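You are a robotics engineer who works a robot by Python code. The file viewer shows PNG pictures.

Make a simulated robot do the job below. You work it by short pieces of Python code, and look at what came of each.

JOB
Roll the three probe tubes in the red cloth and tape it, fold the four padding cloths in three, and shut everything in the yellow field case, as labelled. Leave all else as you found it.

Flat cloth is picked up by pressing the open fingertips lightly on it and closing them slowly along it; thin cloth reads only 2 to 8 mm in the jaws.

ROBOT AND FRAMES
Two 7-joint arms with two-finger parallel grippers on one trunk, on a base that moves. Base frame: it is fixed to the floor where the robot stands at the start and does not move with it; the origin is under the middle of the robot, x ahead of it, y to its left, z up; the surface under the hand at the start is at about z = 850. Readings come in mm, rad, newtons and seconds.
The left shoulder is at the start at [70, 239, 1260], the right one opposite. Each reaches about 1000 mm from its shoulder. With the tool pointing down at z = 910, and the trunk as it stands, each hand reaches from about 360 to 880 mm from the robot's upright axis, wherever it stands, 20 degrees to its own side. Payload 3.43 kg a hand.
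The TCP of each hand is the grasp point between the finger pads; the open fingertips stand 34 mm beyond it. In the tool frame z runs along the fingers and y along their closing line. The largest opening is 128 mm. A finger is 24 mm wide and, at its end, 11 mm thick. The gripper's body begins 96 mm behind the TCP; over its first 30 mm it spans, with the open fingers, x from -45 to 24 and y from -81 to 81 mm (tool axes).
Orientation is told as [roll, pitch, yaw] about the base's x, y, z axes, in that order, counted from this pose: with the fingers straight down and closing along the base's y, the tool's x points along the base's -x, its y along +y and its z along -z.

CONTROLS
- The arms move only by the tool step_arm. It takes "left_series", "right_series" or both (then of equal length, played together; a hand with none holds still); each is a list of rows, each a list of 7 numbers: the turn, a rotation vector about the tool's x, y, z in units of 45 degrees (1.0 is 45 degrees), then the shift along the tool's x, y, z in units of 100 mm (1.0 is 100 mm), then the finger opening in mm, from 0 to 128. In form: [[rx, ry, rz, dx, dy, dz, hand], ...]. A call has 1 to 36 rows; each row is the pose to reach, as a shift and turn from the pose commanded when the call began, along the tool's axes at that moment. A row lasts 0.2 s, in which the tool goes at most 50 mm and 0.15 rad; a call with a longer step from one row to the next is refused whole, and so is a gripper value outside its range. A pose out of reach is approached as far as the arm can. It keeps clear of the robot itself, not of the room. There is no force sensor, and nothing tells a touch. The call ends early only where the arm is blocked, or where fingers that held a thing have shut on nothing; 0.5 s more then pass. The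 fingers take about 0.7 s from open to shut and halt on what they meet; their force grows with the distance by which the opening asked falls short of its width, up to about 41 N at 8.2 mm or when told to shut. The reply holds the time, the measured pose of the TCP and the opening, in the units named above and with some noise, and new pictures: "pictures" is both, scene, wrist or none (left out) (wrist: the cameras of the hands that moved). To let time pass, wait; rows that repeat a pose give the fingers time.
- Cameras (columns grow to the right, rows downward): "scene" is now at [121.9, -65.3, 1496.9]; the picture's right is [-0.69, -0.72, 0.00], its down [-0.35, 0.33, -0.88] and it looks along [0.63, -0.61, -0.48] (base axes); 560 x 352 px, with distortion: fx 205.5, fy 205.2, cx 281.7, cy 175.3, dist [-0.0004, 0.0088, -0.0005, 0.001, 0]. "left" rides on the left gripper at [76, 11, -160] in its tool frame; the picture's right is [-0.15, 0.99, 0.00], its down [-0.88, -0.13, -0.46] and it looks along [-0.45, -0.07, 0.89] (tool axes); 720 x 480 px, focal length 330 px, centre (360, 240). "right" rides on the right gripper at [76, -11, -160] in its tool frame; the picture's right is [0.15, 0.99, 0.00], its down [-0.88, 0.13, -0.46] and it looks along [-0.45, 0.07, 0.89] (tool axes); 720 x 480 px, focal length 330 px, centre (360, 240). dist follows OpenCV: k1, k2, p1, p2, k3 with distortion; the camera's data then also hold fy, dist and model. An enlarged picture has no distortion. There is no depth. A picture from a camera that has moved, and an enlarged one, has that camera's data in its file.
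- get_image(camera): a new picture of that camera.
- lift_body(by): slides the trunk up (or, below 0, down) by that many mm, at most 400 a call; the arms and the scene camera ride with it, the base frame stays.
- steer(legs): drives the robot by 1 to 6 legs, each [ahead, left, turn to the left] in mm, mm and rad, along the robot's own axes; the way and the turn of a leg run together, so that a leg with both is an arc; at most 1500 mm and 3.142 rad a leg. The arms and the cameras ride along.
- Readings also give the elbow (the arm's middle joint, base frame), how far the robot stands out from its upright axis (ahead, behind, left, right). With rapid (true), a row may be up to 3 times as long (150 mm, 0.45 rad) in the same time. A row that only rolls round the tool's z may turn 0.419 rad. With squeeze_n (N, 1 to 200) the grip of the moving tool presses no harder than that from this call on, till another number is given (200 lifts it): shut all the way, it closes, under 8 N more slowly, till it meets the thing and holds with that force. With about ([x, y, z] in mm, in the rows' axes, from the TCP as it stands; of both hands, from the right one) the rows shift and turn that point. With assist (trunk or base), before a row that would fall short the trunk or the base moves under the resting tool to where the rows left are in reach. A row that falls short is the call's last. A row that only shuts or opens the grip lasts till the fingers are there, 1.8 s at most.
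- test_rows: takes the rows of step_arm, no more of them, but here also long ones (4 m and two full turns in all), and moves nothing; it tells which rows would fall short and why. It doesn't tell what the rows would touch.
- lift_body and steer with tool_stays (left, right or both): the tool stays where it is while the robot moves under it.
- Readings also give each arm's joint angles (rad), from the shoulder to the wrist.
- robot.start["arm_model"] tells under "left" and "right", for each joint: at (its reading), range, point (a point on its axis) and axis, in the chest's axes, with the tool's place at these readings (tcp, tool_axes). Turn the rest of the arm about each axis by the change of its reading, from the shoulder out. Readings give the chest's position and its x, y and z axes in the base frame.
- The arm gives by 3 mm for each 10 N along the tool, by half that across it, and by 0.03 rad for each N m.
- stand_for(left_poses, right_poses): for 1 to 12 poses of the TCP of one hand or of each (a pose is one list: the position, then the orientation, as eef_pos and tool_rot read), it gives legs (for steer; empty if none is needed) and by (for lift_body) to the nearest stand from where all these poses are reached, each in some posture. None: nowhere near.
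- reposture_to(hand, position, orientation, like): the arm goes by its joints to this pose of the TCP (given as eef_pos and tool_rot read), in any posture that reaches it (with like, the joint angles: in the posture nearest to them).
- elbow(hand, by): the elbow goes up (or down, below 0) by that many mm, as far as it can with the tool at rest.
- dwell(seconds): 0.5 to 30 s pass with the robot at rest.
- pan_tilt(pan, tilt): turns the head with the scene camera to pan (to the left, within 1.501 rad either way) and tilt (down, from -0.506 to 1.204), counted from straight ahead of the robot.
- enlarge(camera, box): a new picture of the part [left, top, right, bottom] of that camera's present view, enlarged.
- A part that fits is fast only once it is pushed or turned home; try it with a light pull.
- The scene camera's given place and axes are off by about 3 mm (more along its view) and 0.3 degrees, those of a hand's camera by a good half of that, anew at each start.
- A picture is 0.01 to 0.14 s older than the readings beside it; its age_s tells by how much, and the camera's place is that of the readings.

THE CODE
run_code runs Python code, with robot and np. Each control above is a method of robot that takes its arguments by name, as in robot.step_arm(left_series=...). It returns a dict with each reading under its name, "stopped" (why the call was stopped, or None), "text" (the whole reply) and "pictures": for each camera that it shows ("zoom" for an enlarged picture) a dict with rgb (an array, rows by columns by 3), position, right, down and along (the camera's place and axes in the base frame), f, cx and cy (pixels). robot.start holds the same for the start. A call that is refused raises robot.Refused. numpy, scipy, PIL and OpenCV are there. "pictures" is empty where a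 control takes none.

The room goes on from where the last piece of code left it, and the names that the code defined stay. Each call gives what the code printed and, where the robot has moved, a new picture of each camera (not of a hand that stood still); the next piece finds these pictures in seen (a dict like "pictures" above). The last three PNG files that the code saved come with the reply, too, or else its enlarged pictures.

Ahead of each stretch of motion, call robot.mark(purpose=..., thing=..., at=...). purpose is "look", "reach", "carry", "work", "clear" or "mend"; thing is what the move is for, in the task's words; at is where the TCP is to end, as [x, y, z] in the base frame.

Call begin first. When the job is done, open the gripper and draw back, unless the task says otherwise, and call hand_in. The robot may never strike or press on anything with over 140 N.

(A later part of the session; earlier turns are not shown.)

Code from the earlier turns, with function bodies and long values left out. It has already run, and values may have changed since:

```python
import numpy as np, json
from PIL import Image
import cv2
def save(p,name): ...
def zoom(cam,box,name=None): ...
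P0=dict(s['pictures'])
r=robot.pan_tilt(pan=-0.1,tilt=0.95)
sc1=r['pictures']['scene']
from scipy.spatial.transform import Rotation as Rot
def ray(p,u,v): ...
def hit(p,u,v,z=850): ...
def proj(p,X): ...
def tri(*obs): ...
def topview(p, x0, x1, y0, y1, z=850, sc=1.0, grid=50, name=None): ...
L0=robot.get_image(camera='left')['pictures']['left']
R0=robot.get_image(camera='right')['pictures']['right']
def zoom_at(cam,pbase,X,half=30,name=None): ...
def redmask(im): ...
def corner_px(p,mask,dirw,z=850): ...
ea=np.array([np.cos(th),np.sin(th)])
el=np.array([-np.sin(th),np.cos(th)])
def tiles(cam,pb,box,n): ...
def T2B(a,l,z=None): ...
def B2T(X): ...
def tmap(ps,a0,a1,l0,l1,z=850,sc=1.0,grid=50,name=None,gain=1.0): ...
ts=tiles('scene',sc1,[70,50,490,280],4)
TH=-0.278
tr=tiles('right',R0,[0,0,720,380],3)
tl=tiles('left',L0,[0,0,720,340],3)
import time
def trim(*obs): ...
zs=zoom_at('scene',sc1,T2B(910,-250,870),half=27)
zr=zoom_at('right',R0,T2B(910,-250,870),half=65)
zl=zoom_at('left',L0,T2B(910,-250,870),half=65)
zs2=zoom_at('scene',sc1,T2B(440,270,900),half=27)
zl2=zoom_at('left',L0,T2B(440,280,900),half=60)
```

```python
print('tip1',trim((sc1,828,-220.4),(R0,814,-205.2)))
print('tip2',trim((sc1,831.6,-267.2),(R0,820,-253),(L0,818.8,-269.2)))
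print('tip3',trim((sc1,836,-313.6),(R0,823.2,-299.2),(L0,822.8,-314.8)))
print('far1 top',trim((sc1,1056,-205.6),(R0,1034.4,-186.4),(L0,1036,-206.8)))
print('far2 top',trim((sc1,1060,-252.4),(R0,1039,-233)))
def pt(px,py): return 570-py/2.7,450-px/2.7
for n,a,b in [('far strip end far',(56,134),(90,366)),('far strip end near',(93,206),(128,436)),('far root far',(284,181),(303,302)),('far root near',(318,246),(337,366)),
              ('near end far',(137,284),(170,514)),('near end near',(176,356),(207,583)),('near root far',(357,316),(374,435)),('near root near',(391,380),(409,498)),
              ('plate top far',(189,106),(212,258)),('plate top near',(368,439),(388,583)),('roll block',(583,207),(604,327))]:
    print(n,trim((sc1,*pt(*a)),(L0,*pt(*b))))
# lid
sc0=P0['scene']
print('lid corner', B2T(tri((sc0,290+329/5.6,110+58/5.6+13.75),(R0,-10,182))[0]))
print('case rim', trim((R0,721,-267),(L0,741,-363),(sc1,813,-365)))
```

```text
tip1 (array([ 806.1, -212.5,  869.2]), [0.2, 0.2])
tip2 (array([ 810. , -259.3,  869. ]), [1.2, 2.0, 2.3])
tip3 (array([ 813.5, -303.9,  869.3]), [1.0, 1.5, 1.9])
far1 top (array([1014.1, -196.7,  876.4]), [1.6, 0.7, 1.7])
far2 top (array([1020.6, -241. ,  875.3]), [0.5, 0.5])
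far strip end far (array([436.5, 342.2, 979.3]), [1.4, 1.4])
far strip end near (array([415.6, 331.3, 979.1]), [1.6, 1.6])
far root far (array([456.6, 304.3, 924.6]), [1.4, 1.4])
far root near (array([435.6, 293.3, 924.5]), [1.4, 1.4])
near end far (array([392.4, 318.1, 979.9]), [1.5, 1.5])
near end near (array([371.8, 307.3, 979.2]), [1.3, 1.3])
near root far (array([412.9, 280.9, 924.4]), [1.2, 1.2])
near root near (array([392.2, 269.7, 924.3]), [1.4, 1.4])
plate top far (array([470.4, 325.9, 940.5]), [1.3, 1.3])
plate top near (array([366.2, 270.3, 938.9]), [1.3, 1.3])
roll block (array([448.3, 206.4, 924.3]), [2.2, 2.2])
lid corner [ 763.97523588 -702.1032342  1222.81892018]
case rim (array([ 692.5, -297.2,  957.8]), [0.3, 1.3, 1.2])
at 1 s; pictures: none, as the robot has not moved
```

```python
from scipy.optimize import least_squares
AM=robot.start['arm_model']
RD=np.diag([-1.,1,-1])
def Rz(a): return Rot.from_euler('z',a).as_matrix()
def fk(h,q):
    m=AM[h]; R=np.eye(3); t=np.zeros(3); pts=[]
    for i in range(7):
        p=np.array(m['point'][i]); ax=np.array(m['axis'][i]); ax=ax/np.linalg.norm(ax)
        pts.append(R@p+t)
        Ri=Rot.from_rotvec(ax*(q[i]-m['at'][i])).as_matrix()
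        t=R@(p-Ri@p)+t; R=R@Ri
    return R@np.array(m['tcp'])+t, R@np.array(m['tool_axes']).T, np.array(pts)
def ori(yaw=0,ta=0,tl=0):
    """table-frame orientation; yaw in deg; ta: fingers point toward +a by ta deg; tl: fingers point toward +l by tl deg"""
    return Rot.from_euler('y',-np.radians(ta)).as_matrix()@Rot.from_euler('x',np.radians(tl)).as_matrix()@Rz(np.radians(yaw))@RD
def ik(h,pos,R,q0,w=0.02):
    lo,hi=np.array(AM[h]['range']).T
    def f(q):
        p,Rr,_=fk(h,q)
        return np.r_[(p-pos)/100,Rot.from_matrix(Rr@R.T).as_rotvec()*2,w*(q-q0)]
    r=least_squares(f,np.clip(q0,lo+0.03,hi-0.03),bounds=(lo+0.02,hi-0.02))
    p,Rr,pts=fk(h,r.x)
    return r.x,np.linalg.norm(p-pos),np.linalg.norm(Rot.from_matrix(Rr@R.T).as_rotvec()),pts
qL=np.array(AM['left']['at']); qR=np.array(AM['right']['at'])
np.set_printoptions(precision=2,suppress=True,linewidth=160)
for stand in [(120,-250,1259),(140,-250,1200),(140,-300,1200),(120,-200,1200),(60,-200,1200)]:
    c=np.array([stand[0]+5.4,stand[1],stand[2]])
    print('stand',stand)
    for nm,pos,R in [('T3',(920,-296,899),ori(4)),('T3 lean15',(912,-296,899),ori(4,15)),('T3 lean25',(907,-296,896),ori(4,25)),('place',(590,-50,890),ori(-90)),('place30',(590,-50,890),ori(-90,30)),('place-30',(590,-50,890),ori(-90,-30))]:
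        q,ep,er,pts=ik('left',np.array(pos)-c,R,np.array([1.2,0.2,-0.8,1.0,-0.5,1.2,-0.8]))
        print(' ',nm,q,round(ep,1),round(er,3),'elbow',pts[3]+c,'wrist',pts[5]+c)
```

```text
stand (120, -250, 1259)
  T3 [ 1.41 -0.29 -1.76  0.18 -1.46  1.33 -2.6 ] 11.3 0.065 elbow [ 584.88 -163.43 1190.59] wrist [ 895.24 -286.32 1136.31]
  T3 lean15 [ 1.47 -0.07 -1.85  0.79 -1.67  1.15 -2.14] 0.0 0.0 elbow [ 612.11  -70.76 1208.83] wrist [ 850.76 -295.95 1126.94]
  T3 lean25 [ 1.49  0.   -1.91  1.05 -1.89  1.05 -1.85] 0.0 0.0 elbow [ 616.49  -37.83 1216.51] wrist [ 807.18 -295.95 1109.87]
  place [ 0.72  0.65 -0.87  2.17 -2.09  1.99  2.74] 0.1 0.001 elbow [ 441.55  228.7  1004.57] wrist [ 590.04  -49.82 1125.99]
  place30 [ 0.89  0.83 -1.39  2.46  0.5  -1.67 -0.08] 0.1 0.0 elbow [ 437.39  285.42 1067.47] wrist [ 472.05  -49.91 1094.36]
  place-30 [ 1.31  0.65 -1.63  2.04 -1.57  1.63 -2.98] 44.5 0.433 elbow [ 537.26  225.79 1164.74] wrist [ 624.6   -98.34 1123.74]
stand (140, -250, 1200)
  T3 [ 1.49 -0.28 -1.74  0.25 -1.45  1.46 -2.55] 0.5 0.003 elbow [ 611.98 -156.38 1165.73] wrist [ 918.68 -295.52 1135.05]
  T3 lean15 [ 1.56  0.   -1.8   0.99 -1.68  1.23 -2.04] 0.0 0.0 elbow [ 638.3   -40.2  1188.61] wrist [ 850.79 -295.95 1126.94]
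  T3 lean25 [ 1.57  0.06 -1.86  1.21 -1.89  1.15 -1.79] 0.0 0.0 elbow [ 639.52  -14.56 1193.97] wrist [ 807.19 -295.95 1109.87]
  place [ 0.89  0.7  -0.95  2.27 -1.89  1.99  2.92] 0.1 0.001 elbow [490.17 247.34 999.13] wrist [ 590.06  -49.8  1125.99]
  place30 [ 1.27  0.82 -1.62  2.49  0.8  -1.64  0.1 ] 19.1 0.081 elbow [ 513.32  280.74 1106.88] wrist [ 506.43  -57.23 1096.8 ]
  place-30 [ 1.07  0.63 -1.15  2.05 -1.44  1.99 -2.98] 41.9 0.325 elbow [ 536.17  220.22 1039.89] wrist [ 657.08  -85.4  1119.55]
stand (140, -300, 1200)
  T3 [ 1.51 -0.06 -1.72  0.59 -1.48  1.45 -2.42] 0.1 0.0 elbow [ 634.65 -118.12 1173.44] wrist [ 919.72 -295.94 1135.01]
  T3 lean15 [ 1.55  0.12 -1.78  1.1  -1.72  1.24 -2.03] 0.0 0.0 elbow [ 639.    -39.49 1188.  ] wrist [ 850.8  -295.96 1126.94]
  T3 lean25 [ 1.56  0.18 -1.82  1.31 -1.94  1.16 -1.81] 0.0 0.0 elbow [ 637.22  -14.75 1189.83] wrist [ 807.2  -295.96 1109.87]
  place [ 0.81  0.8  -0.83  2.28 -1.89  1.99  2.79] 0.1 0.001 elbow [453.53 232.38 999.1 ] wrist [ 590.04  -49.81 1126.  ]
  place30 [ 1.23  1.   -1.56  2.49  0.81 -1.52 -0.06] 20.9 0.089 elbow [ 453.11  284.76 1114.1 ] wrist [ 510.33  -48.13 1097.25]
  place-30 [ 1.09  0.73 -1.17  2.09 -1.44  1.99 -2.98] 50.7 0.389 elbow [ 517.23  203.76 1054.57] wrist [ 649.54 -100.06 1122.06]
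stand (120, -200, 1200)
  T3 [ 1.49 -0.36 -1.75  0.18 -1.45  1.38 -2.54] 16.5 0.096 elbow [ 578.81 -137.89 1164.02] wrist [ 884.5  -279.66 1135.31]
  T3 lean15 [ 1.54 -0.19 -1.82  0.66 -1.6   1.23 -2.18] 0.0 0.0 elbow [ 604.38  -70.24 1179.37] wrist [ 850.72 -295.92 1126.93]
  T3 lean25 [ 1.57 -0.1  -1.89  0.97 -1.8   1.11 -1.88] 0.0 0.0 elbow [ 613.42  -30.84 1190.79] wrist [ 807.16 -295.94 1109.86]
  place [ 0.96  0.58 -1.03  2.19 -1.91  1.99  2.97] 0.1 0.001 elbow [505.8  252.36 999.68] wrist [ 590.07  -49.81 1125.99]
  place30 [ 1.21  0.67 -1.57  2.49  0.71 -1.76  0.16] 1.8 0.007 elbow [ 523.01  283.16 1077.31] wrist [ 474.98  -51.16 1094.54]
  place-30 [ 1.09  0.52 -1.15  1.95 -1.46  1.99 -2.98] 38.8 0.307 elbow [ 538.32  229.   1033.06] wrist [ 657.95  -75.42 1119.  ]
stand (60, -200, 1200)
  T3 [ 1.48 -0.33 -1.75  0.17 -1.46  1.24 -2.57] 40.8 0.228 elbow [ 523.65 -126.64 1162.38] wrist [ 833.37 -259.08 1132.45]
  T3 lean15 [ 1.48 -0.36 -1.82  0.18 -1.52  1.15 -2.5 ] 14.3 0.077 elbow [ 517.59 -139.08 1157.42] wrist [ 822.28 -281.84 1123.45]
  T3 lean25 [ 1.5  -0.28 -1.89  0.43 -1.64  1.07 -2.27] 0.1 0.001 elbow [ 531.51 -106.94 1162.79] wrist [ 806.95 -295.87 1109.81]
  place [ 0.97  0.53 -0.98  2.   -1.96  1.99  2.8 ] 0.1 0.0 elbow [ 457.54  235.15 1001.13] wrist [ 590.04  -49.84 1126.  ]
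  place30 [ 1.25  0.69 -1.56  2.34  0.75 -1.64  0.04] 0.1 0.0 elbow [ 464.58  288.17 1092.46] wrist [ 472.06  -49.94 1094.37]
  place-30 [ 1.14  0.49 -1.17  1.81 -1.51  1.99 -2.98] 52.1 0.421 elbow [ 491.66  216.11 1048.07] wrist [ 638.12  -78.66 1125.7 ]
at 1 s; pictures: none, as the robot has not moved
```

```python
from scipy.spatial.transform import Slerp, RotationSpline
from scipy.interpolate import PchipInterpolator
RTB=Rz(TH)   # table -> base
def rpy2R(rpy): return Rot.from_euler('xyz',rpy).as_matrix()@RD
def R2rpy(R): return Rot.from_matrix(R@RD).as_euler('xyz')
ST={}; CMD={}
def meas(r,h): return RTB.T@np.array(r[h+'_eef_pos'],float), RTB.T@rpy2R(r[h+'_tool_rot'])
def sync(r,hs=('left','right')):
    for h in hs:
        p,R=meas(r,h); CMD[h]=[p,R,CMD[h][2] if h in CMD else 128.]
def report(r,hs=('left','right')):
    ST['r']=r
    x,y,hd=r['robot x, y, heading']
    print('t',r['t'],'stopped',r['stopped'],'| base',B2T([x,y,0])[:2],round(hd-TH,3),'chest z',r['chest position'][2])
    for h in hs:
        p,R=meas(r,h)
        print(' ',h,'T',p,'err',p-CMD[h][0],'rot err',round(float(np.linalg.norm(Rot.from_matrix(R@CMD[h][1].T).as_rotvec())),3),'grip',r[h+'_gripper_width'],'elbow',B2T(r[h+'_elbow']).round(0),'q',np.array(r[h+'_joint angles']))
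def rows_of(h,seq):
    p0,R0_,_=CMD[h]; out=[]
    for p,R,g in seq:
        rv=Rot.from_matrix(R0_.T@R).as_rotvec()/(np.pi/4); d=R0_.T@(np.array(p)-p0)/100
        out.append([float(v) for v in (*rv,*d,min(128.,max(0.,g)))])
    return out
def play(L=None,R=None,pics='none',test=False,quiet=False,**kw):
    seqs={h:s_ for h,s_ in (('left',L),('right',R)) if s_}
    n=max(len(v) for v in seqs.values())
    for h in seqs: seqs[h]=list(seqs[h])+[seqs[h][-1]]*(n-len(seqs[h]))
    if test:
        t=robot.test_rows(**{h+'_series':rows_of(h,v) for h,v in seqs.items()}); print(t['text']); return t
    i=0
    while i<n:
        j=min(n,i+36)
        # keep the turn of a call under 170 degrees
        for h,v in seqs.items():
            for k in range(i,j):
                if np.linalg.norm(Rot.from_matrix(CMD[h][1].T@v[k][1]).as_rotvec())>3.1: j=min(j,k); break
        r=robot.step_arm(pictures=pics if j==n else 'none',**{h+'_series':rows_of(h,v[i:j]) for h,v in seqs.items()},**kw)
        for h,v in seqs.items(): CMD[h]=[np.array(v[j-1][0],float),v[j-1][1],v[j-1][2]]
        if r['stopped']:
            print('STOPPED',r['text']); report(r,tuple(seqs)); sync(r,tuple(seqs)); return r
        i=j
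    if not quiet: report(r,tuple(seqs))
    ST['r']=r
    return r
def path(h,wps,v=40.,w=0.13,n=None,start=None,ease=True):
    """smooth path through waypoints (pos,R,grip); None keeps the last value; v mm per row, w rad per row"""
    cur=list(start or CMD[h]); P=[np.array(cur[0],float)]; Rs=[cur[1]]; G=[cur[2]]
    for wp in wps:
        wp=list(wp)+[None]*(3-len(wp))
        P.append(P[-1] if wp[0] is None else np.array(wp[0],float)); Rs.append(Rs[-1] if wp[1] is None else wp[1]); G.append(G[-1] if wp[2] is None else wp[2])
    P=np.array(P); rr=Rot.from_matrix(np.array(Rs))
    seg=[max(np.linalg.norm(P[i+1]-P[i])/v,(rr[i+1]*rr[i].inv()).magnitude()/w,0.3) for i in range(len(P)-1)]
    s_=np.r_[0,np.cumsum(seg)]
    fp=PchipInterpolator(s_,P); fr=Slerp(s_,rr)
    N=n or int(np.ceil(s_[-1]*(1.1 if ease else 1)))
    while True:
        u=np.arange(1,N+1)/N
        if ease:
            e=min(0.3,2.0/N); u=np.where(u<e,u*u/(2*e),np.where(u>1-e,1-e-(1-u)**2/(2*e),u-e/2))/(1-e)
        ss=np.clip(u*s_[-1],0,s_[-1]); pp=fp(ss); R_=fr(ss)
        dp=np.linalg.norm(np.diff(np.vstack([P[:1],pp]),axis=0),axis=1).max()
        allr=Rot.concatenate([rr[0],R_]); dr=(allr[1:]*allr[:-1].inv()).magnitude().max()
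        if dp<=49 and dr<=0.147: break
        N+=1
    return [(pp[i],R_[i].as_matrix(),float(np.interp(ss[i],s_,G))) for i in range(N)]
def hold(seq_or_h,n=1,g=None):
    last=CMD[seq_or_h] if isinstance(seq_or_h,str) else seq_or_h[-1]
    return [(np.array(last[0]),last[1],last[2] if g is None else g)]*n
def path2(wl,wr,v=40.,w=0.13,sl=None,sr=None,n=None,ease=True):
    a=path('left',wl,v,w,start=sl,n=n,ease=ease); b=path('right',wr,v,w,start=sr,n=n,ease=ease); N=max(len(a),len(b))
    return path('left',wl,v,w,n=N,start=sl,ease=ease),path('right',wr,v,w,n=N,start=sr,ease=ease)
def tip(p,R,d=34): return np.array(p,float)-d*R[:,2]   # TCP for a fingertip place
def mark(purpose,thing,p): robot.mark(purpose=purpose,thing=thing,at=[float(x) for x in RTB@np.array(p,float)])
def drive(a,l,dh=0.,**kw):
    x,y,hd=ST['r']['robot x, y, heading']
    d=Rz(-hd)[:2,:2]@(T2B(a,l)-np.array([x,y])); t=TH+dh-hd
    if abs(t)<0.012: t=0.
    if abs(t)>1e-4:
        V=np.array([[np.sin(t),-(1-np.cos(t))],[1-np.cos(t),np.sin(t)]])/t; d=np.linalg.solve(V,d)
    r0=ST['r']
    r=robot.steer(legs=[[float(d[0]),float(d[1]),float(t)]],**kw)
    sync(r); report(r); return r
sync(r); report(r)
mark('reach','probe tubes',(912,-204,900))
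r=drive(120,-230)
```

```text
t 1.4 stopped None | base [-0.58 -0.16] 0.275 chest z 1259.3
  left T [ 520.87   40.19 1348.3 ] err [0. 0. 0.] rot err 0.0 grip 128.0 elbow [ 353.  322. 1496.] q [ 2.15  0.01 -1.47  1.33 -1.02  1.79 -1.73]
  right T [ 620.13 -417.65 1342.8 ] err [0. 0. 0.] rot err 0.0 grip 128.0 elbow [ 518. -130. 1432.] q [ 1.95 -0.01  1.15  1.47  1.2   2.    1.51]
t 4.3 stopped None | base [ 116.81 -228.93] 0.003 chest z 1259.3
  left T [ 633.94 -331.97 1348.5 ] err [0. 0. 0.] rot err 0.0 grip 128.0 elbow [ 548.  -15. 1497.] q [ 2.15  0.01 -1.47  1.33 -1.02  1.79 -1.73]
  right T [ 605.05 -799.55 1343.  ] err [0. 0. 0.] rot err 0.0 grip 128.0 elbow [ 585. -495. 1432.] q [ 1.95 -0.    1.15  1.47  1.2   2.    1.51]
at 4 s; pictures: scene, right, left
```

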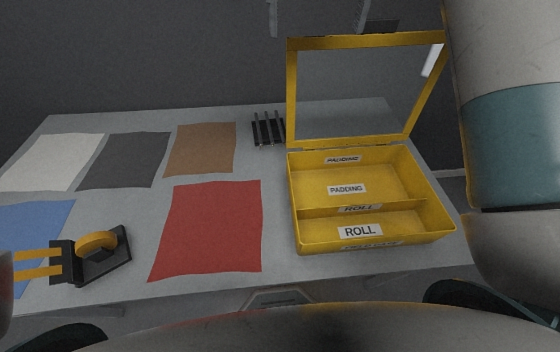

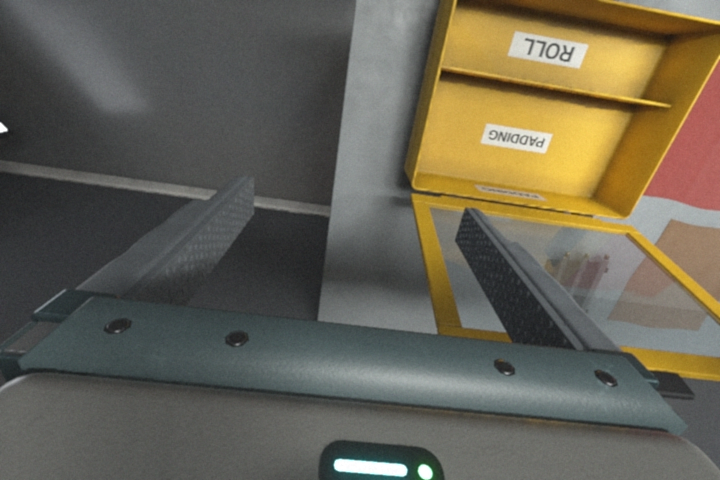

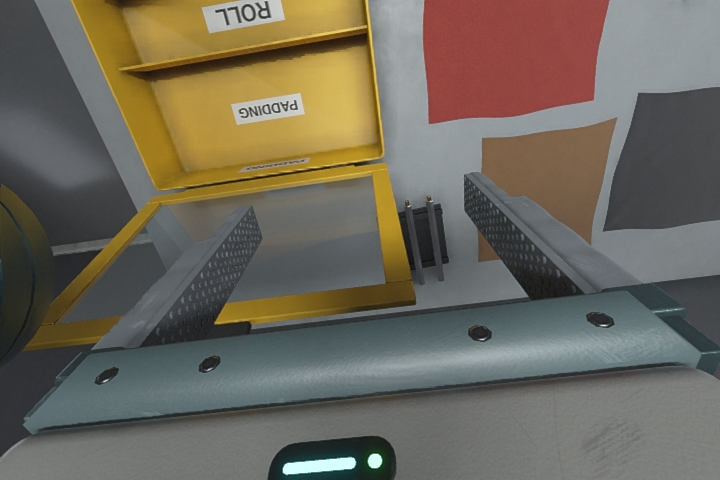

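```python
sc2=seen['scene']; L1=seen['left']; R1=seen['right']
ts2=tiles('scene',sc2,[130,90,470,300],4)
tmap(ts2,320,1100,-800,200,sc=1.2,grid=100,name='t1.png',gain=1.4);
zl1=zoom('scene',[275,10,455,122],'z1.png')
zl2=zoom('scene',[290,190,450,290],'z2.png')
```

```text
at 4 s; pictures: t1.png, z1.png, z2.png
```

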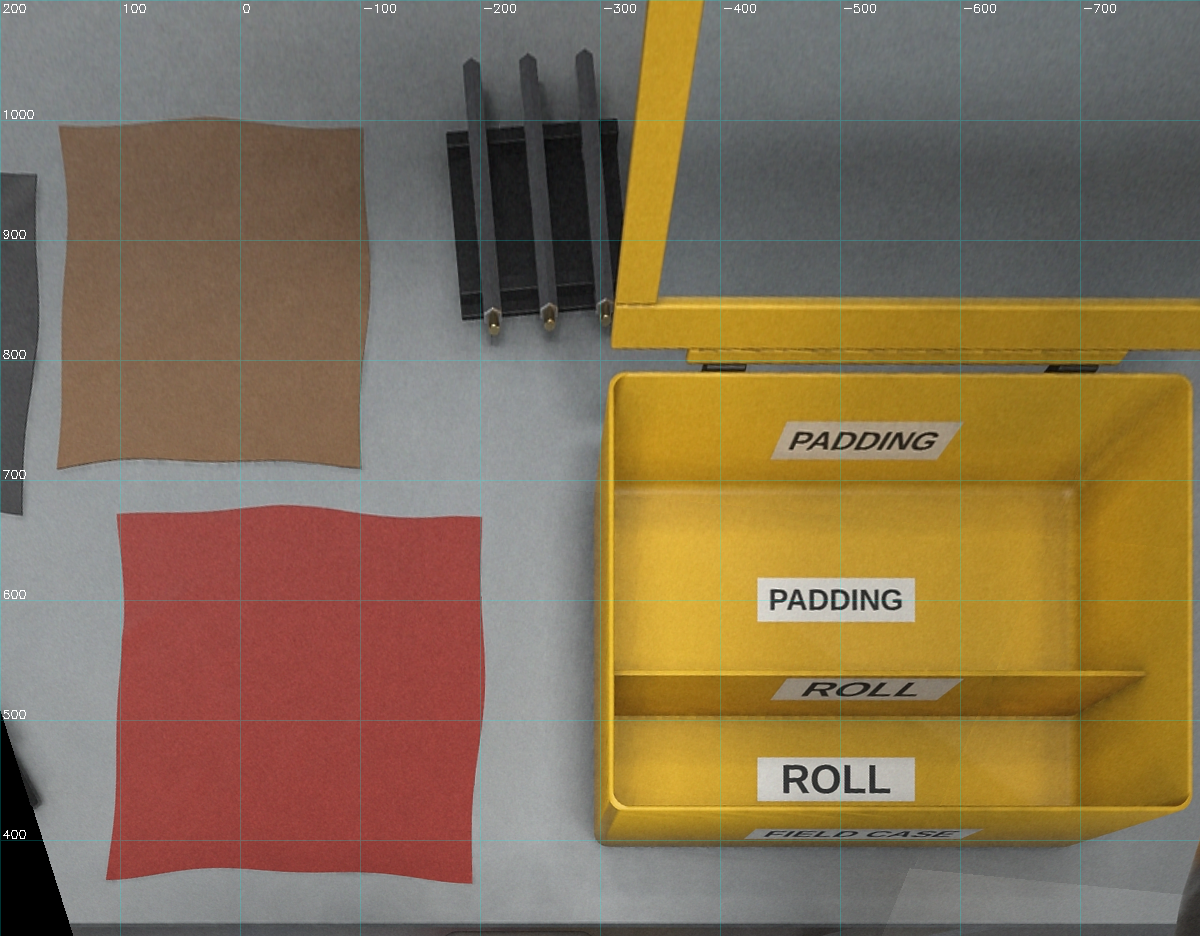

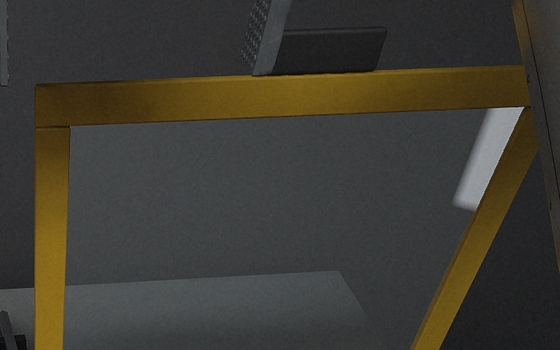

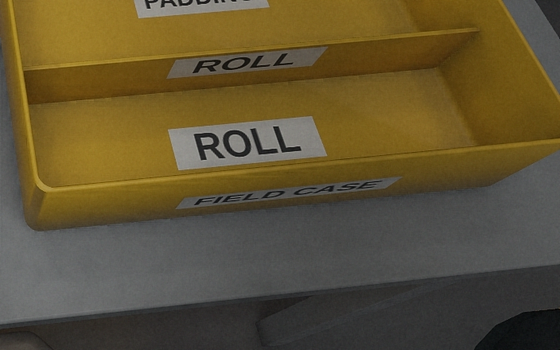

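```python
def triT(*obs):
    X,e=tri(*obs); return B2T(X).round(1),e
print('lid top-left',triT((zl1,36,85),(L1,415,304)))
print('tab right top',triT((zl1,387,27),(sc0,290+213/5.6,110+13.75+52/5.6)))
zq=zoom('left',[330,150,510,330],'z1.png')
zq2=zoom('right',[560,300,720,420],'z2.png')
tubeA=np.radians(4.4)
def tubepose(c,lean,yaw=184.4,e=3.):
    R=Rz(tubeA)@ori(yaw-4.4,lean)
    return tip(np.array(c)+e*R[:,2],R),R
T1=np.array([912,-204.4,868.5]);T2=np.array([916.5,-250,868.5]);T3=np.array([920,-295.6,868.5])
for c in (T1,T3):
  for lean in (0,10,15):
    p,R=tubepose(c,lean)
    sq=path('left',[((640,-130,1250),ori(70),None),((780,-150,1080),ori(150,lean),60),(p-R[:,2]*80,R,32),(p,R,32)],v=48,w=0.145)
    print(c,lean,len(sq)); play(L=sq,test=True)
```

```text
lid top-left (array([ 753. , -297.3, 1266.5]), [1.3, 1.3])
tab right top (array([ 629.8, -462. , 1316.7]), [17.2, 17.2])
[ 912.  -204.4  868.5] 0 27
left hand would fall short: row 24, 25, 26, 27 (row 24: joint 7 at its end (1 is at the shoulder); short by 15.0 mm and 2.531 rad; another posture of the arm reaches the last pose; with assist the robot looks for a place from which the rows are in reach)
[ 912.  -204.4  868.5] 10 27
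left hand would fall short: row 24, 25, 26, 27 (row 24: joint 7 at its end (1 is at the shoulder); short by 15.0 mm and 2.409 rad; another posture of the arm reaches the last pose; with assist the robot looks for a place from which the rows are in reach)
[ 912.  -204.4  868.5] 15 27
left hand would fall short: row 24, 25, 26, 27 (row 24: joint 7 at its end (1 is at the shoulder); short by 15.0 mm and 2.339 rad; another posture of the arm reaches the last pose; with assist the robot looks for a place from which the rows are in reach)
[ 920.  -295.6  868.5] 0 34
left hand would fall short: row 30, 31, 32, 33, 34 (row 30: the arm is stretched; short by 18.0 mm and 0.052 rad; no clear posture reaches the last pose from here; it does with the base 100.0 mm ahead and 0.0 to the left; it does with the tool turned by [-0.105, -0.506, 0.0] rad about the base axes; with assist the robot looks for a place from which the rows are in reach)
[ 920.  -295.6  868.5] 10 32
left hand would fall short: row 29, 30, 31, 32 (row 29: joint 7 at its end (1 is at the shoulder); short by 13.0 mm and 2.583 rad; another posture of the arm reaches the last pose; with assist the robot looks for a place from which the rows are in reach)
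[ 920.  -295.6  868.5] 15 32
left hand would fall short: row 29, 30, 31, 32 (row 29: joint 7 at its end (1 is at the shoulder); short by 13.0 mm and 2.478 rad; another posture of the arm reaches the last pose; with assist the robot looks for a place from which the rows are in reach)
at 4 s; pictures: scene, z1.png, z2.png
```

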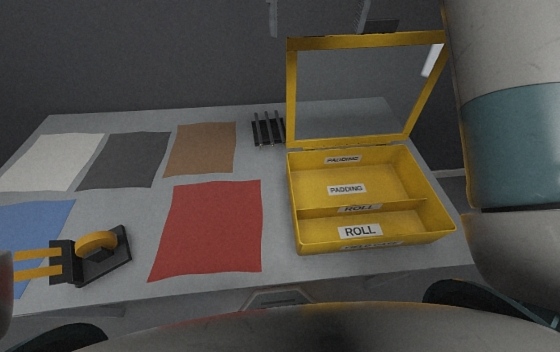

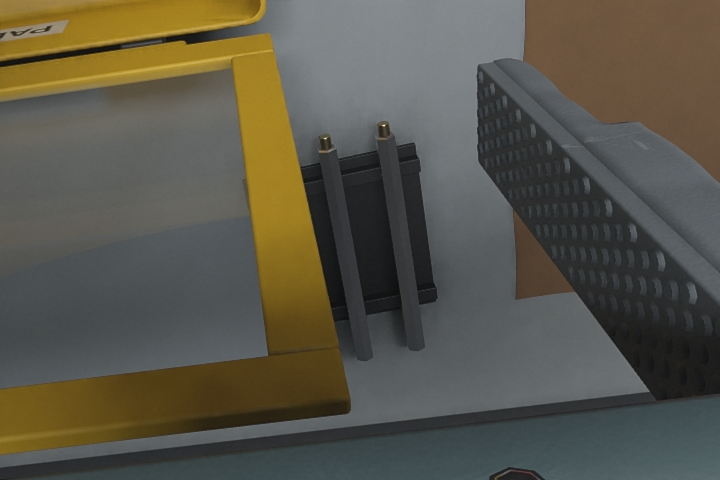

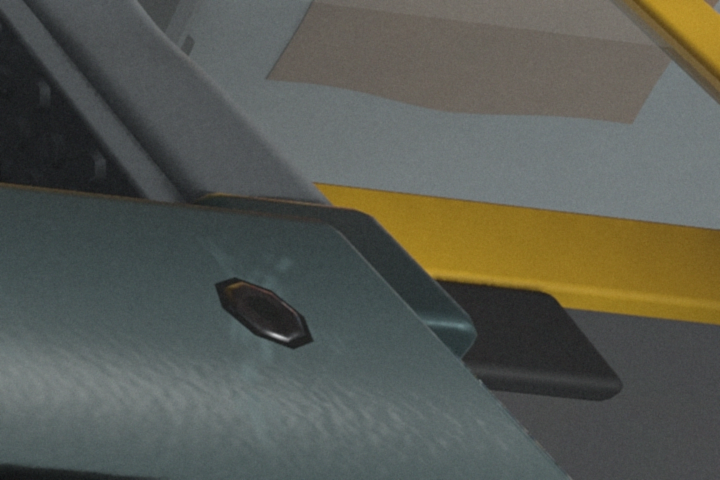

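```python
def rows_of(h,seq):
    p0,R0_,_=CMD[h]; out=[]; prev=np.zeros(3)
    for p,R,g in seq:
        rv=Rot.from_matrix(R0_.T@R).as_rotvec(); n=np.linalg.norm(rv)
        if n>1e-6:
            alt=rv*(n-2*np.pi)/n
            if np.linalg.norm(alt-prev)<np.linalg.norm(rv-prev): rv=alt
        prev=rv; d=R0_.T@(np.array(p)-p0)/100
        out.append([float(v) for v in (*(rv/(np.pi/4)),*d,min(128.,max(0.,g)))])
    return out
def play(L=None,R=None,pics='none',test=False,quiet=False,**kw):
    seqs={h:s_ for h,s_ in (('left',L),('right',R)) if s_}
    n=max(len(v) for v in seqs.values())
    for h in seqs: seqs[h]=list(seqs[h])+[seqs[h][-1]]*(n-len(seqs[h]))
    if test:
        idx=np.unique(np.round(np.linspace(0,n-1,min(n,36))).astype(int))
        rw={h+'_series':[rows_of(h,v)[i] for i in idx] for h,v in seqs.items()}
        t=robot.test_rows(**rw); print(n,'rows:',t['text']); return t
    i=0
    while i<n:
        j=min(n,i+36)
        r=robot.step_arm(pictures=pics if j==n else 'none',**{h+'_series':rows_of(h,v[i:j]) for h,v in seqs.items()},**kw)
        for h,v in seqs.items(): CMD[h]=[np.array(v[j-1][0],float),v[j-1][1],v[j-1][2]]
        if r['stopped']:
            print('STOPPED',r['text']); report(r,tuple(seqs)); sync(r,tuple(seqs)); return r
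        i=j
    if not quiet: report(r,tuple(seqs))
    ST['r']=r
    return r
def Ry_(ta): return Rot.from_euler('y',-np.radians(ta)).as_matrix()
def Rx_(tl): return Rot.from_euler('x',np.radians(tl)).as_matrix()
for c,lean in ((T1,0),(T2,0),(T2,6),(T3,10)):
    p,R=tubepose(c,lean,e=4)
    sq=path('left',[((640,-130,1250),ori(70),None),((780,-150,1080),ori(150,lean),60),(p-R[:,2]*80,R,32),(p,R,32)],v=48,w=0.145)
    print(c,lean); play(L=sq,test=True)
p,R=tubepose(T1,0,e=4)
for ta in (30,-30):
    Rp=Ry_(ta)@ori(89); pp=tip((572,-57,862),Rp)
    sq=path('left',[((640,-130,1250),ori(70),None),((780,-150,1080),ori(150,0),60),(p,R,32),(p+[0,0,60],R),(pp+[0,0,50],Rp),(pp,Rp)],v=48,w=0.145)
    play(L=sq,test=True)
```

```text
[ 912.  -204.4  868.5] 0
27 rows: every row is in reach
[ 916.5 -250.   868.5] 0
32 rows: left hand would fall short: row 29, 30, 31, 32 (row 29: the arm is stretched; short by 3.0 mm and 0.017 rad; the last pose is in reach with the trunk moved by -100.0 mm; with assist the robot looks for a place from which the rows are in reach)
[ 916.5 -250.   868.5] 6
30 rows: every row is in reach
[ 920.  -295.6  868.5] 10
32 rows: every row is in reach
52 rows: left hand would fall short: row 33, 34, 35, 36 (row 33: joint 4 at its end (1 is at the shoulder); short by 14.0 mm and 0.07 rad; the last pose is in reach with the trunk moved by 50.0 mm; with assist the robot looks for a place from which the rows are in reach)
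52 rows: every row is in reach
at 4 s; pictures: scene
```

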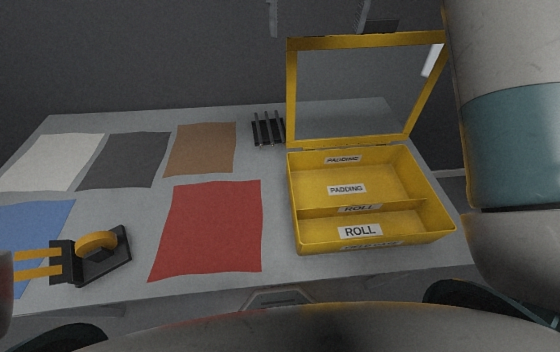

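```python
p,R=tubepose(T1,0,e=4)
mark('reach','first probe tube',p)
sq=path('left',[((660,-170,1270),ori(60),110),((800,-140,1100),ori(145,0),60),(p-R[:,2]*60,R,32)],v=48,w=0.145)
t0=time.time()
r=play(L=sq); print(time.time()-t0)
```

```text
t 9.9 stopped None | base [ 116.81 -228.93] 0.003 chest z 1260.2
  left T [ 912.96 -204.09  958.6 ] err [0.96 0.31 0.1 ] rot err 0.003 grip 33.0 elbow [ 618.  -43. 1270.] q [ 1.63 -0.07 -2.13  0.61 -1.06  1.31  0.67]
1.65964674949646
at 10 s; pictures: scene, left
```

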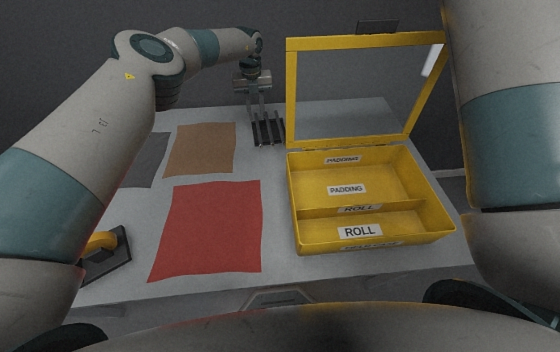

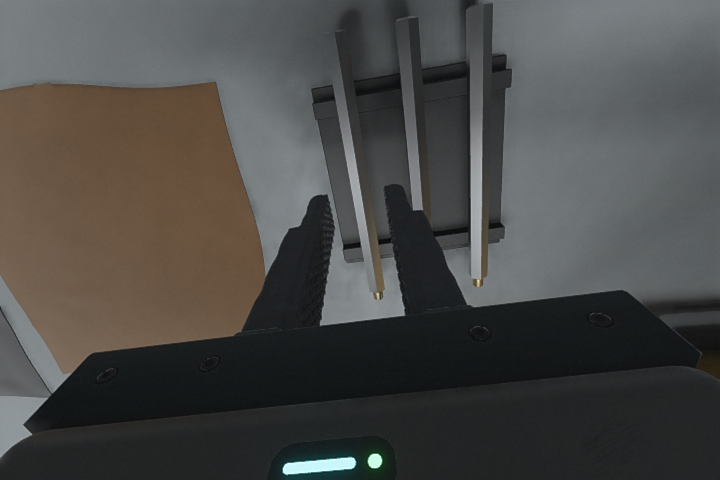

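```python
L2=seen['left']
zq=zoom('left',[200,0,680,320])
tmap(zq,780,1040,-340,-150,z=868.5,sc=3.5,grid=10,name='t1.png',gain=1.6);
zs=zoom('scene',[215,60,325,160],'z1.png')
```

```text
at 10 s; pictures: t1.png, z1.png
```

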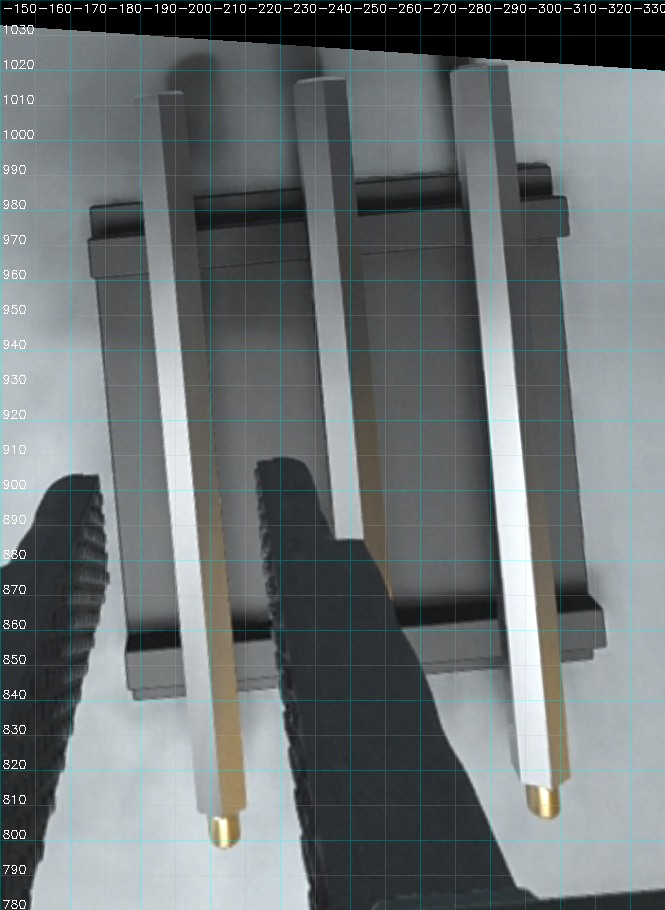

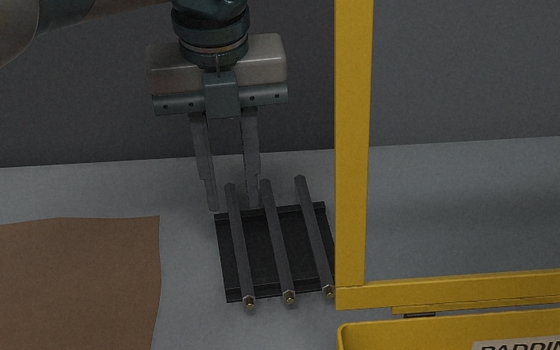

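```python
za=zoom('left',[350,250,500,350],'z1.png'); zb=zoom('scene',[252,130,292,155],'z2.png')
```

```text
at 10 s; pictures: z1.png, z2.png
```

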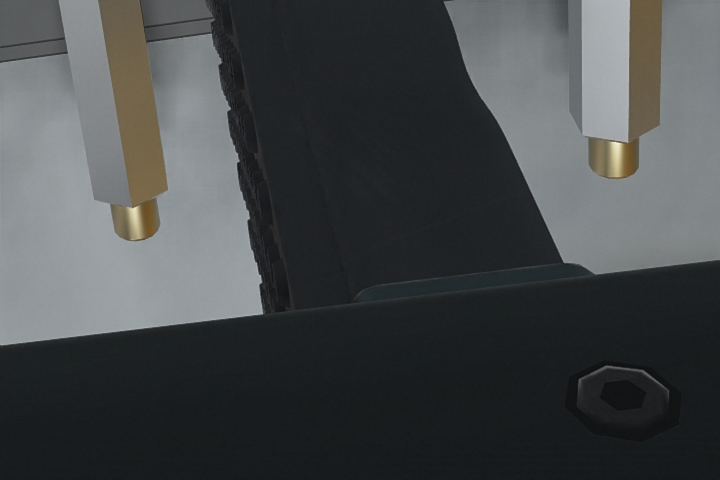

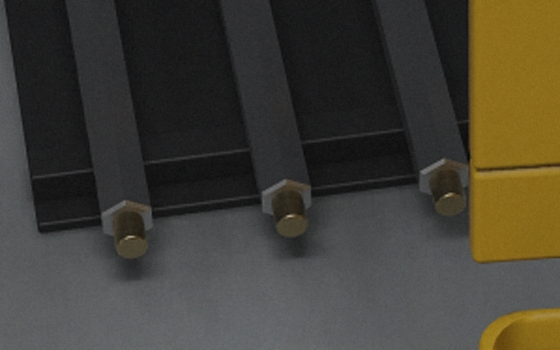

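```python
print(triT((za,128,207),(zb,126,201)), triT((za,629,143),(zb,444,158)))
# table check: brown cloth's far right corner
zc=zoom('left',[180,55,270,115]); zd=zoom_at('scene',seen['scene'],T2B(992,-104,850),half=15)
def brownmask(im):
    im=im.astype(float); return (im[...,0]>1.25*im[...,2]+6)
u1=corner_px(zc,brownmask(zc['rgb']),ea-el); u2=corner_px(zd,brownmask(cv2.GaussianBlur(zd['rgb'],(0,0),1.5)),ea-el)
print(u1,u2,triT((zc,*u1),(zd,*u2)),B2T(hit(zc,*u1)),B2T(hit(zd,*u2)))
```

```text
(array([ 814.7, -211.8,  880.2]), [0.7, 0.7]) (array([ 822.8, -301.6,  880.6]), [1.2, 1.2])
(np.float64(282.5), np.float64(213.5)) (np.float64(273.5), np.float64(174.5)) (array([ 990.2, -103. ,  851.4]), [1.0, 1.0]) [ 990.08 -103.52  850.  ] [ 992.44 -101.68  850.  ]
at 10 s; pictures: 108_zoom.png, 109_zoom.png
```

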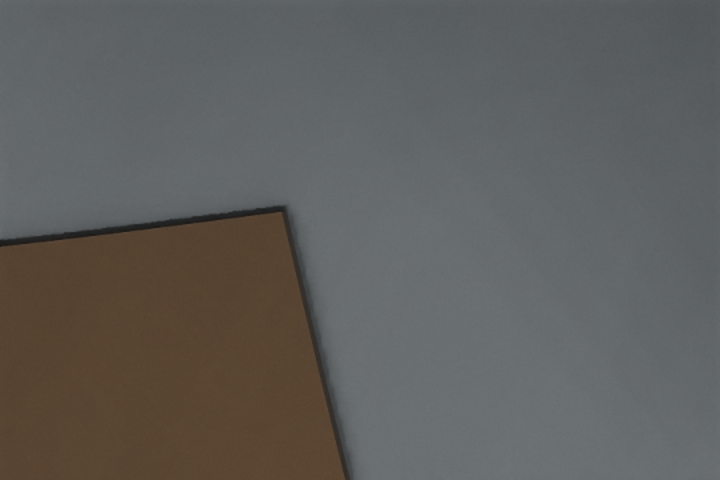

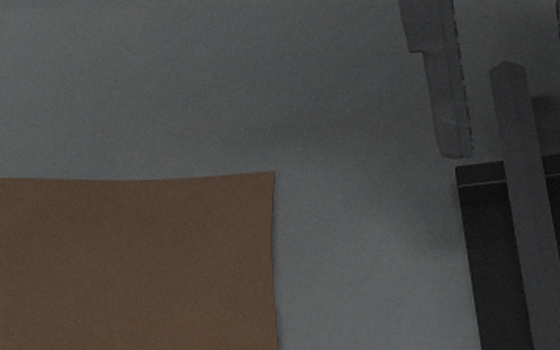

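```python
tubeA=np.radians(4.9)
def tubepose(c,lean,tl=0,e=3.):
    R=Rz(tubeA)@ori(180,lean,tl)
    return tip(np.array(c)+e*R[:,2],R),R
T1=np.array([913.,-204.2,872]);T2=np.array([917,-249.2,872]);T3=np.array([921,-294,872])
p,R=tubepose(T1,0)
mark('reach','first probe tube',p)
sq=path('left',[(p,R,30)],v=25); sq+=hold(sq,1)+hold(sq,1,g=0)
r=play(L=sq,squeeze_n=25)
```

```text
t 11.8 stopped None | base [ 116.81 -228.93] 0.003 chest z 1260.2
  left T [ 915.85 -204.72  903.1 ] err [ 2.85 -0.52  0.1 ] rot err 0.0 grip 15.7 elbow [ 612.  -64. 1224.] q [ 1.52 -0.11 -2.14  0.47 -1.08  1.28  0.61]
at 12 s; pictures: scene, left
```

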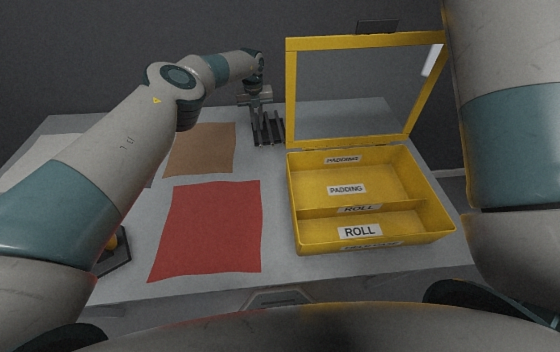

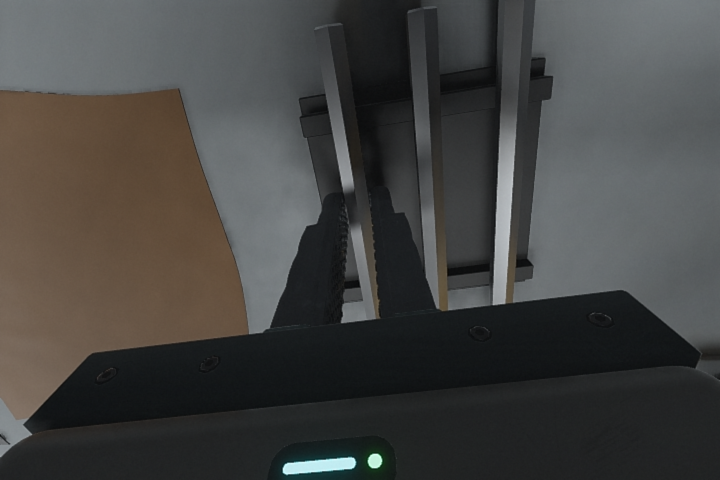

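```python
za=zoom('left',[300,160,420,240],'z1.png'); zb=zoom_at('scene',seen['scene'],T2B(880,-204,880),half=20,name='z2.png')
for n in ('z1.png','z2.png'):
    im=np.array(Image.open(n)).astype(float); Image.fromarray((255*(im/255)**0.55).astype(np.uint8)).save(n)
```

```text
at 12 s; pictures: z1.png, z2.png
```

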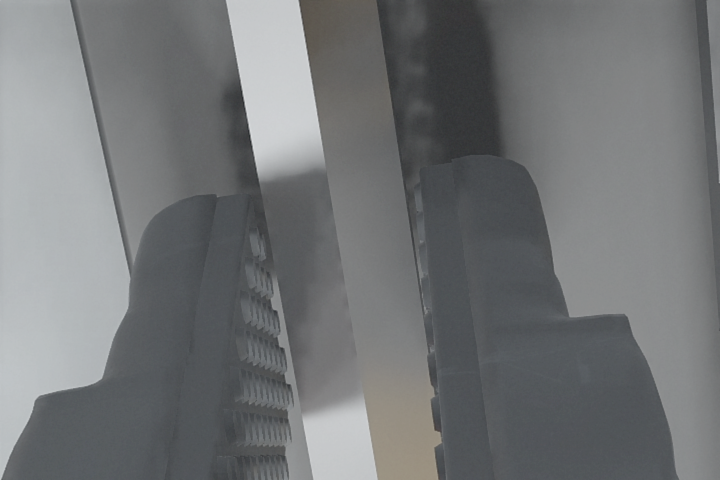

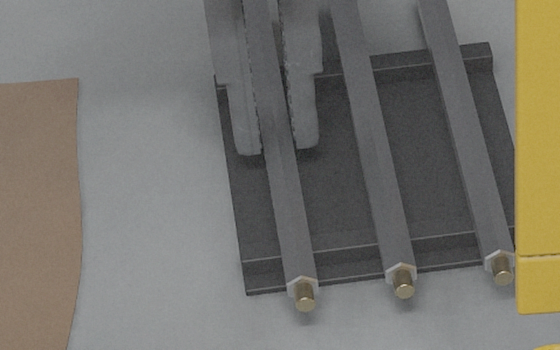

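```python
p,R=CMD['left'][:2]
Rp=ori(89); pp=np.array([563,-59,891.0])
mark('carry','first probe tube',pp)
sq=path('left',[(p+[-3,2,45],R),((740,-110,965),ori(135)),(pp+[0,0,35],Rp),(pp,Rp)],v=45,w=0.14)
r=play(L=sq)
```

```text
t 16.3 stopped None | base [ 116.81 -228.93] 0.003 chest z 1259.2
  left T [562.09 -57.97 891.8 ] err [-0.91  1.03  0.8 ] rot err 0.002 grip 15.4 elbow [ 554.  239. 1293.] q [ 1.71  0.62 -2.19  2.26 -1.84  1.09  0.08]
at 16 s; pictures: scene, left
```

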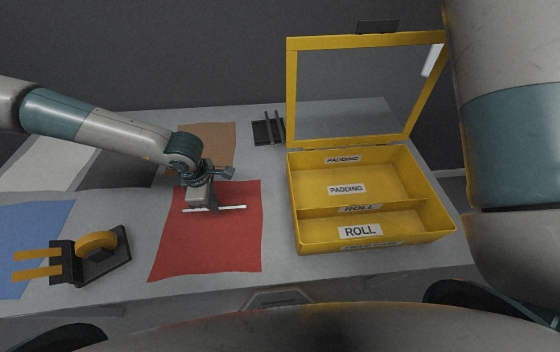

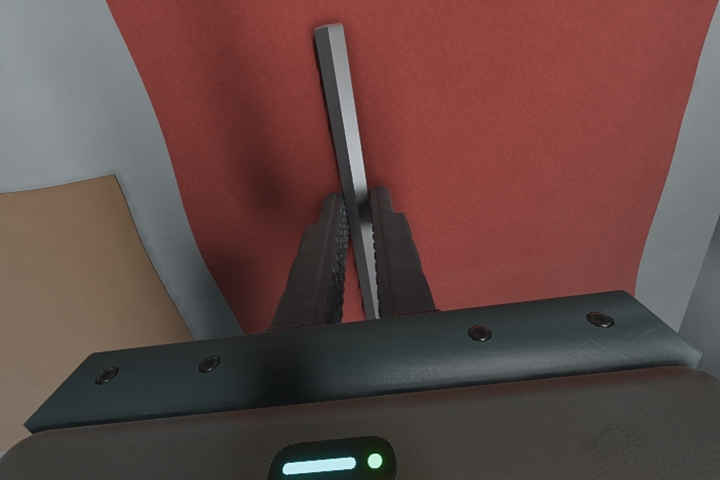

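```python
p0,R0_=CMD['left'][:2]
mark('clear','first probe tube',p0+[0,0,40])
sq=[(p0-[0,0,1.0],R0_,0.)]+[(p0-[0,0,1.0],R0_,26.)]*2
r=play(L=sq,quiet=True)
p,R=tubepose(T2,7)
mark('reach','second probe tube',p)
sq=path('left',[(p0+[0,0,40],R0_,28),((740,-120,975),ori(135,3),30),(p-R[:,2]*45,R,30)],v=45,w=0.14)
r=play(L=sq)
zb=zoom_at('scene',robot.get_image(camera='scene')['pictures']['scene'],T2B(563,-55,860),half=28,name='z2.png')
```

```text
t 21.1 stopped None | base [ 116.81 -228.93] 0.003 chest z 1258.4
  left T [ 907.43 -250.28  948.2 ] err [-0.35 -0.29  0.77] rot err 0.002 grip 29.4 elbow [ 618.  -43. 1261.] q [ 1.61 -0.06 -1.98  0.78 -1.35  1.24  0.89]
at 21 s; pictures: scene, left, z2.png
```

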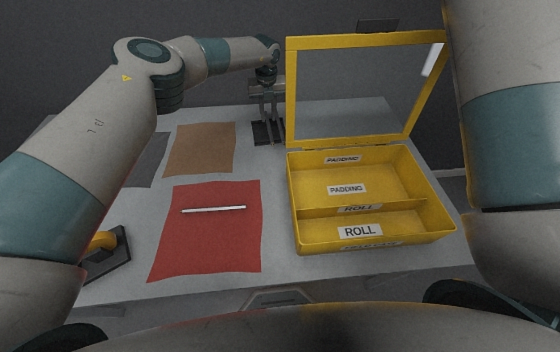

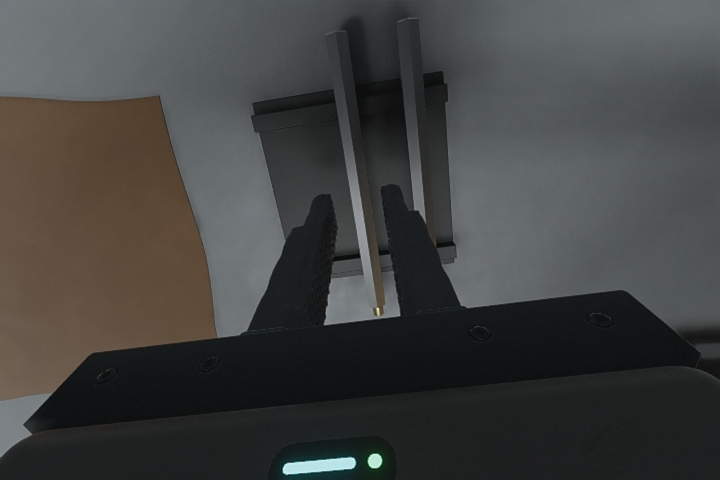

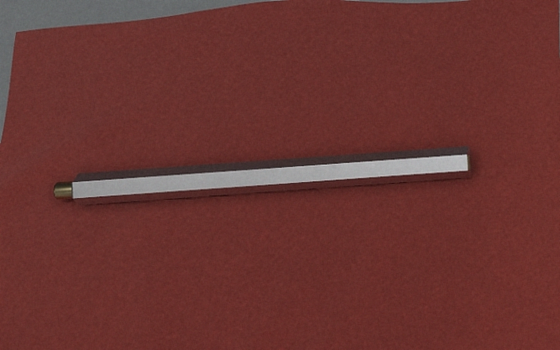

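```python
p,R=tubepose(T2,7,e=2.5)
sq=path('left',[(p,R,30)],v=25); sq+=hold(sq,1)+hold(sq,1,g=0)
r=play(L=sq,squeeze_n=25)
Rrel=Rz(np.radians(89-184.9))
Rp=Rrel@R; pp=tip(np.array([581,-57,851.5+17.5])+2.5*Rp[:,2],Rp)
mark('carry','second probe tube',pp)
sq=path('left',[(p+[-8,3,45],R),((740,-105,965),Rz(np.radians(-50))@R),(pp+[2,0,30],Rp),(pp+[0,0,12],Rp)],v=45,w=0.14)
r=play(L=sq)
zq=zoom('left',[240,0,480,330])
tmap(zq,520,620,-200,20,z=859,sc=4,grid=10,name='t1.png',gain=1.4);
```

```text
t 23.4 stopped None | base [ 116.81 -228.93] 0.003 chest z 1258.5
  left T [ 913.79 -249.61  905.9 ] err [ 0.61 -0.08  2.63] rot err 0.006 grip 14.4 elbow [ 614.  -62. 1227.] q [ 1.53 -0.1  -1.98  0.65 -1.36  1.21  0.83]
t 27.1 stopped None | base [ 116.81 -228.93] 0.003 chest z 1259.8
  left T [580.42 -51.49 912.5 ] err [-0.65  1.67  0.23] rot err 0.003 grip 14.1 elbow [ 526.  276. 1300.] q [ 1.74  0.73 -2.15  2.24 -1.76  1.   -0.08]
at 27 s; pictures: scene, left, t1.png
```

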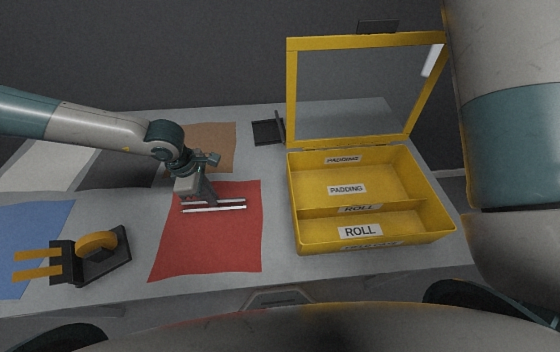

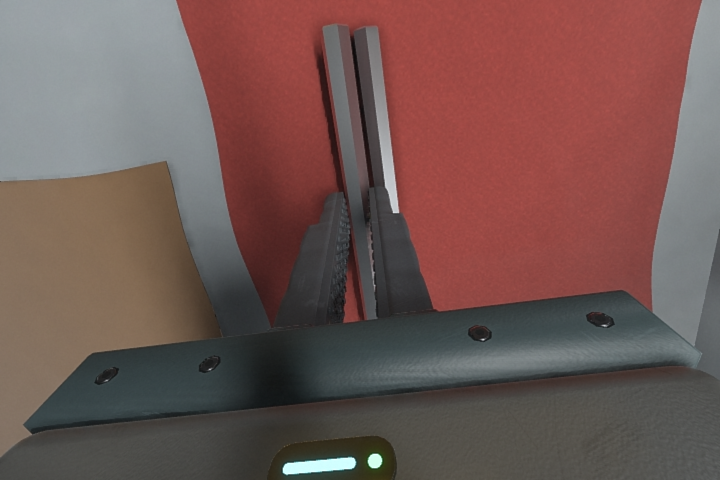

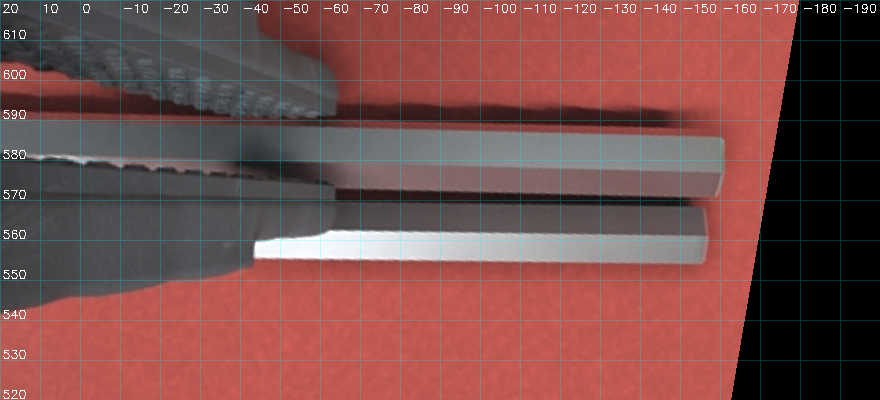

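```python
p0,R0_=CMD['left'][:2]
pp=np.array([581.7,p0[1]-1,902.0])
sq=path('left',[(pp,R0_)],v=10); sq+=hold(sq,1)+hold(sq,2,g=24)
r=play(L=sq)
p,R=tubepose(T3,11,tl=0,e=4.5)
mark('reach','third probe tube',p)
sq=path('left',[(pp+[0,0,40],R0_,28),((750,-130,985),ori(138,6),30),(p-R[:,2]*50+[0,25,0],R,30)],v=45,w=0.14)
r=play(L=sq)
zb=zoom_at('scene',robot.get_image(camera='scene')['pictures']['scene'],T2B(563,-55,860),half=28,name='z2.png')
zb=zoom('scene',[170,10,330,110],name='z3.png')
```

```text
t 28.3 stopped None | base [ 116.81 -228.93] 0.003 chest z 1259.8
  left T [580.74 -52.65 902.6 ] err [-0.96  1.52  0.6 ] rot err 0.002 grip 24.0 elbow [ 529.  274. 1292.] q [ 1.72  0.72 -2.15  2.23 -1.78  1.   -0.07]
t 32.0 stopped None | base [ 116.81 -228.93] 0.003 chest z 1258.9
  left T [ 905.17 -270.06  951.  ] err [-0.72  0.23  0.96] rot err 0.003 grip 31.0 elbow [ 616.  -47. 1267.] q [ 1.62 -0.07 -1.98  0.85 -1.43  1.19  1.  ]
at 32 s; pictures: scene, left, z2.png, z3.png
```

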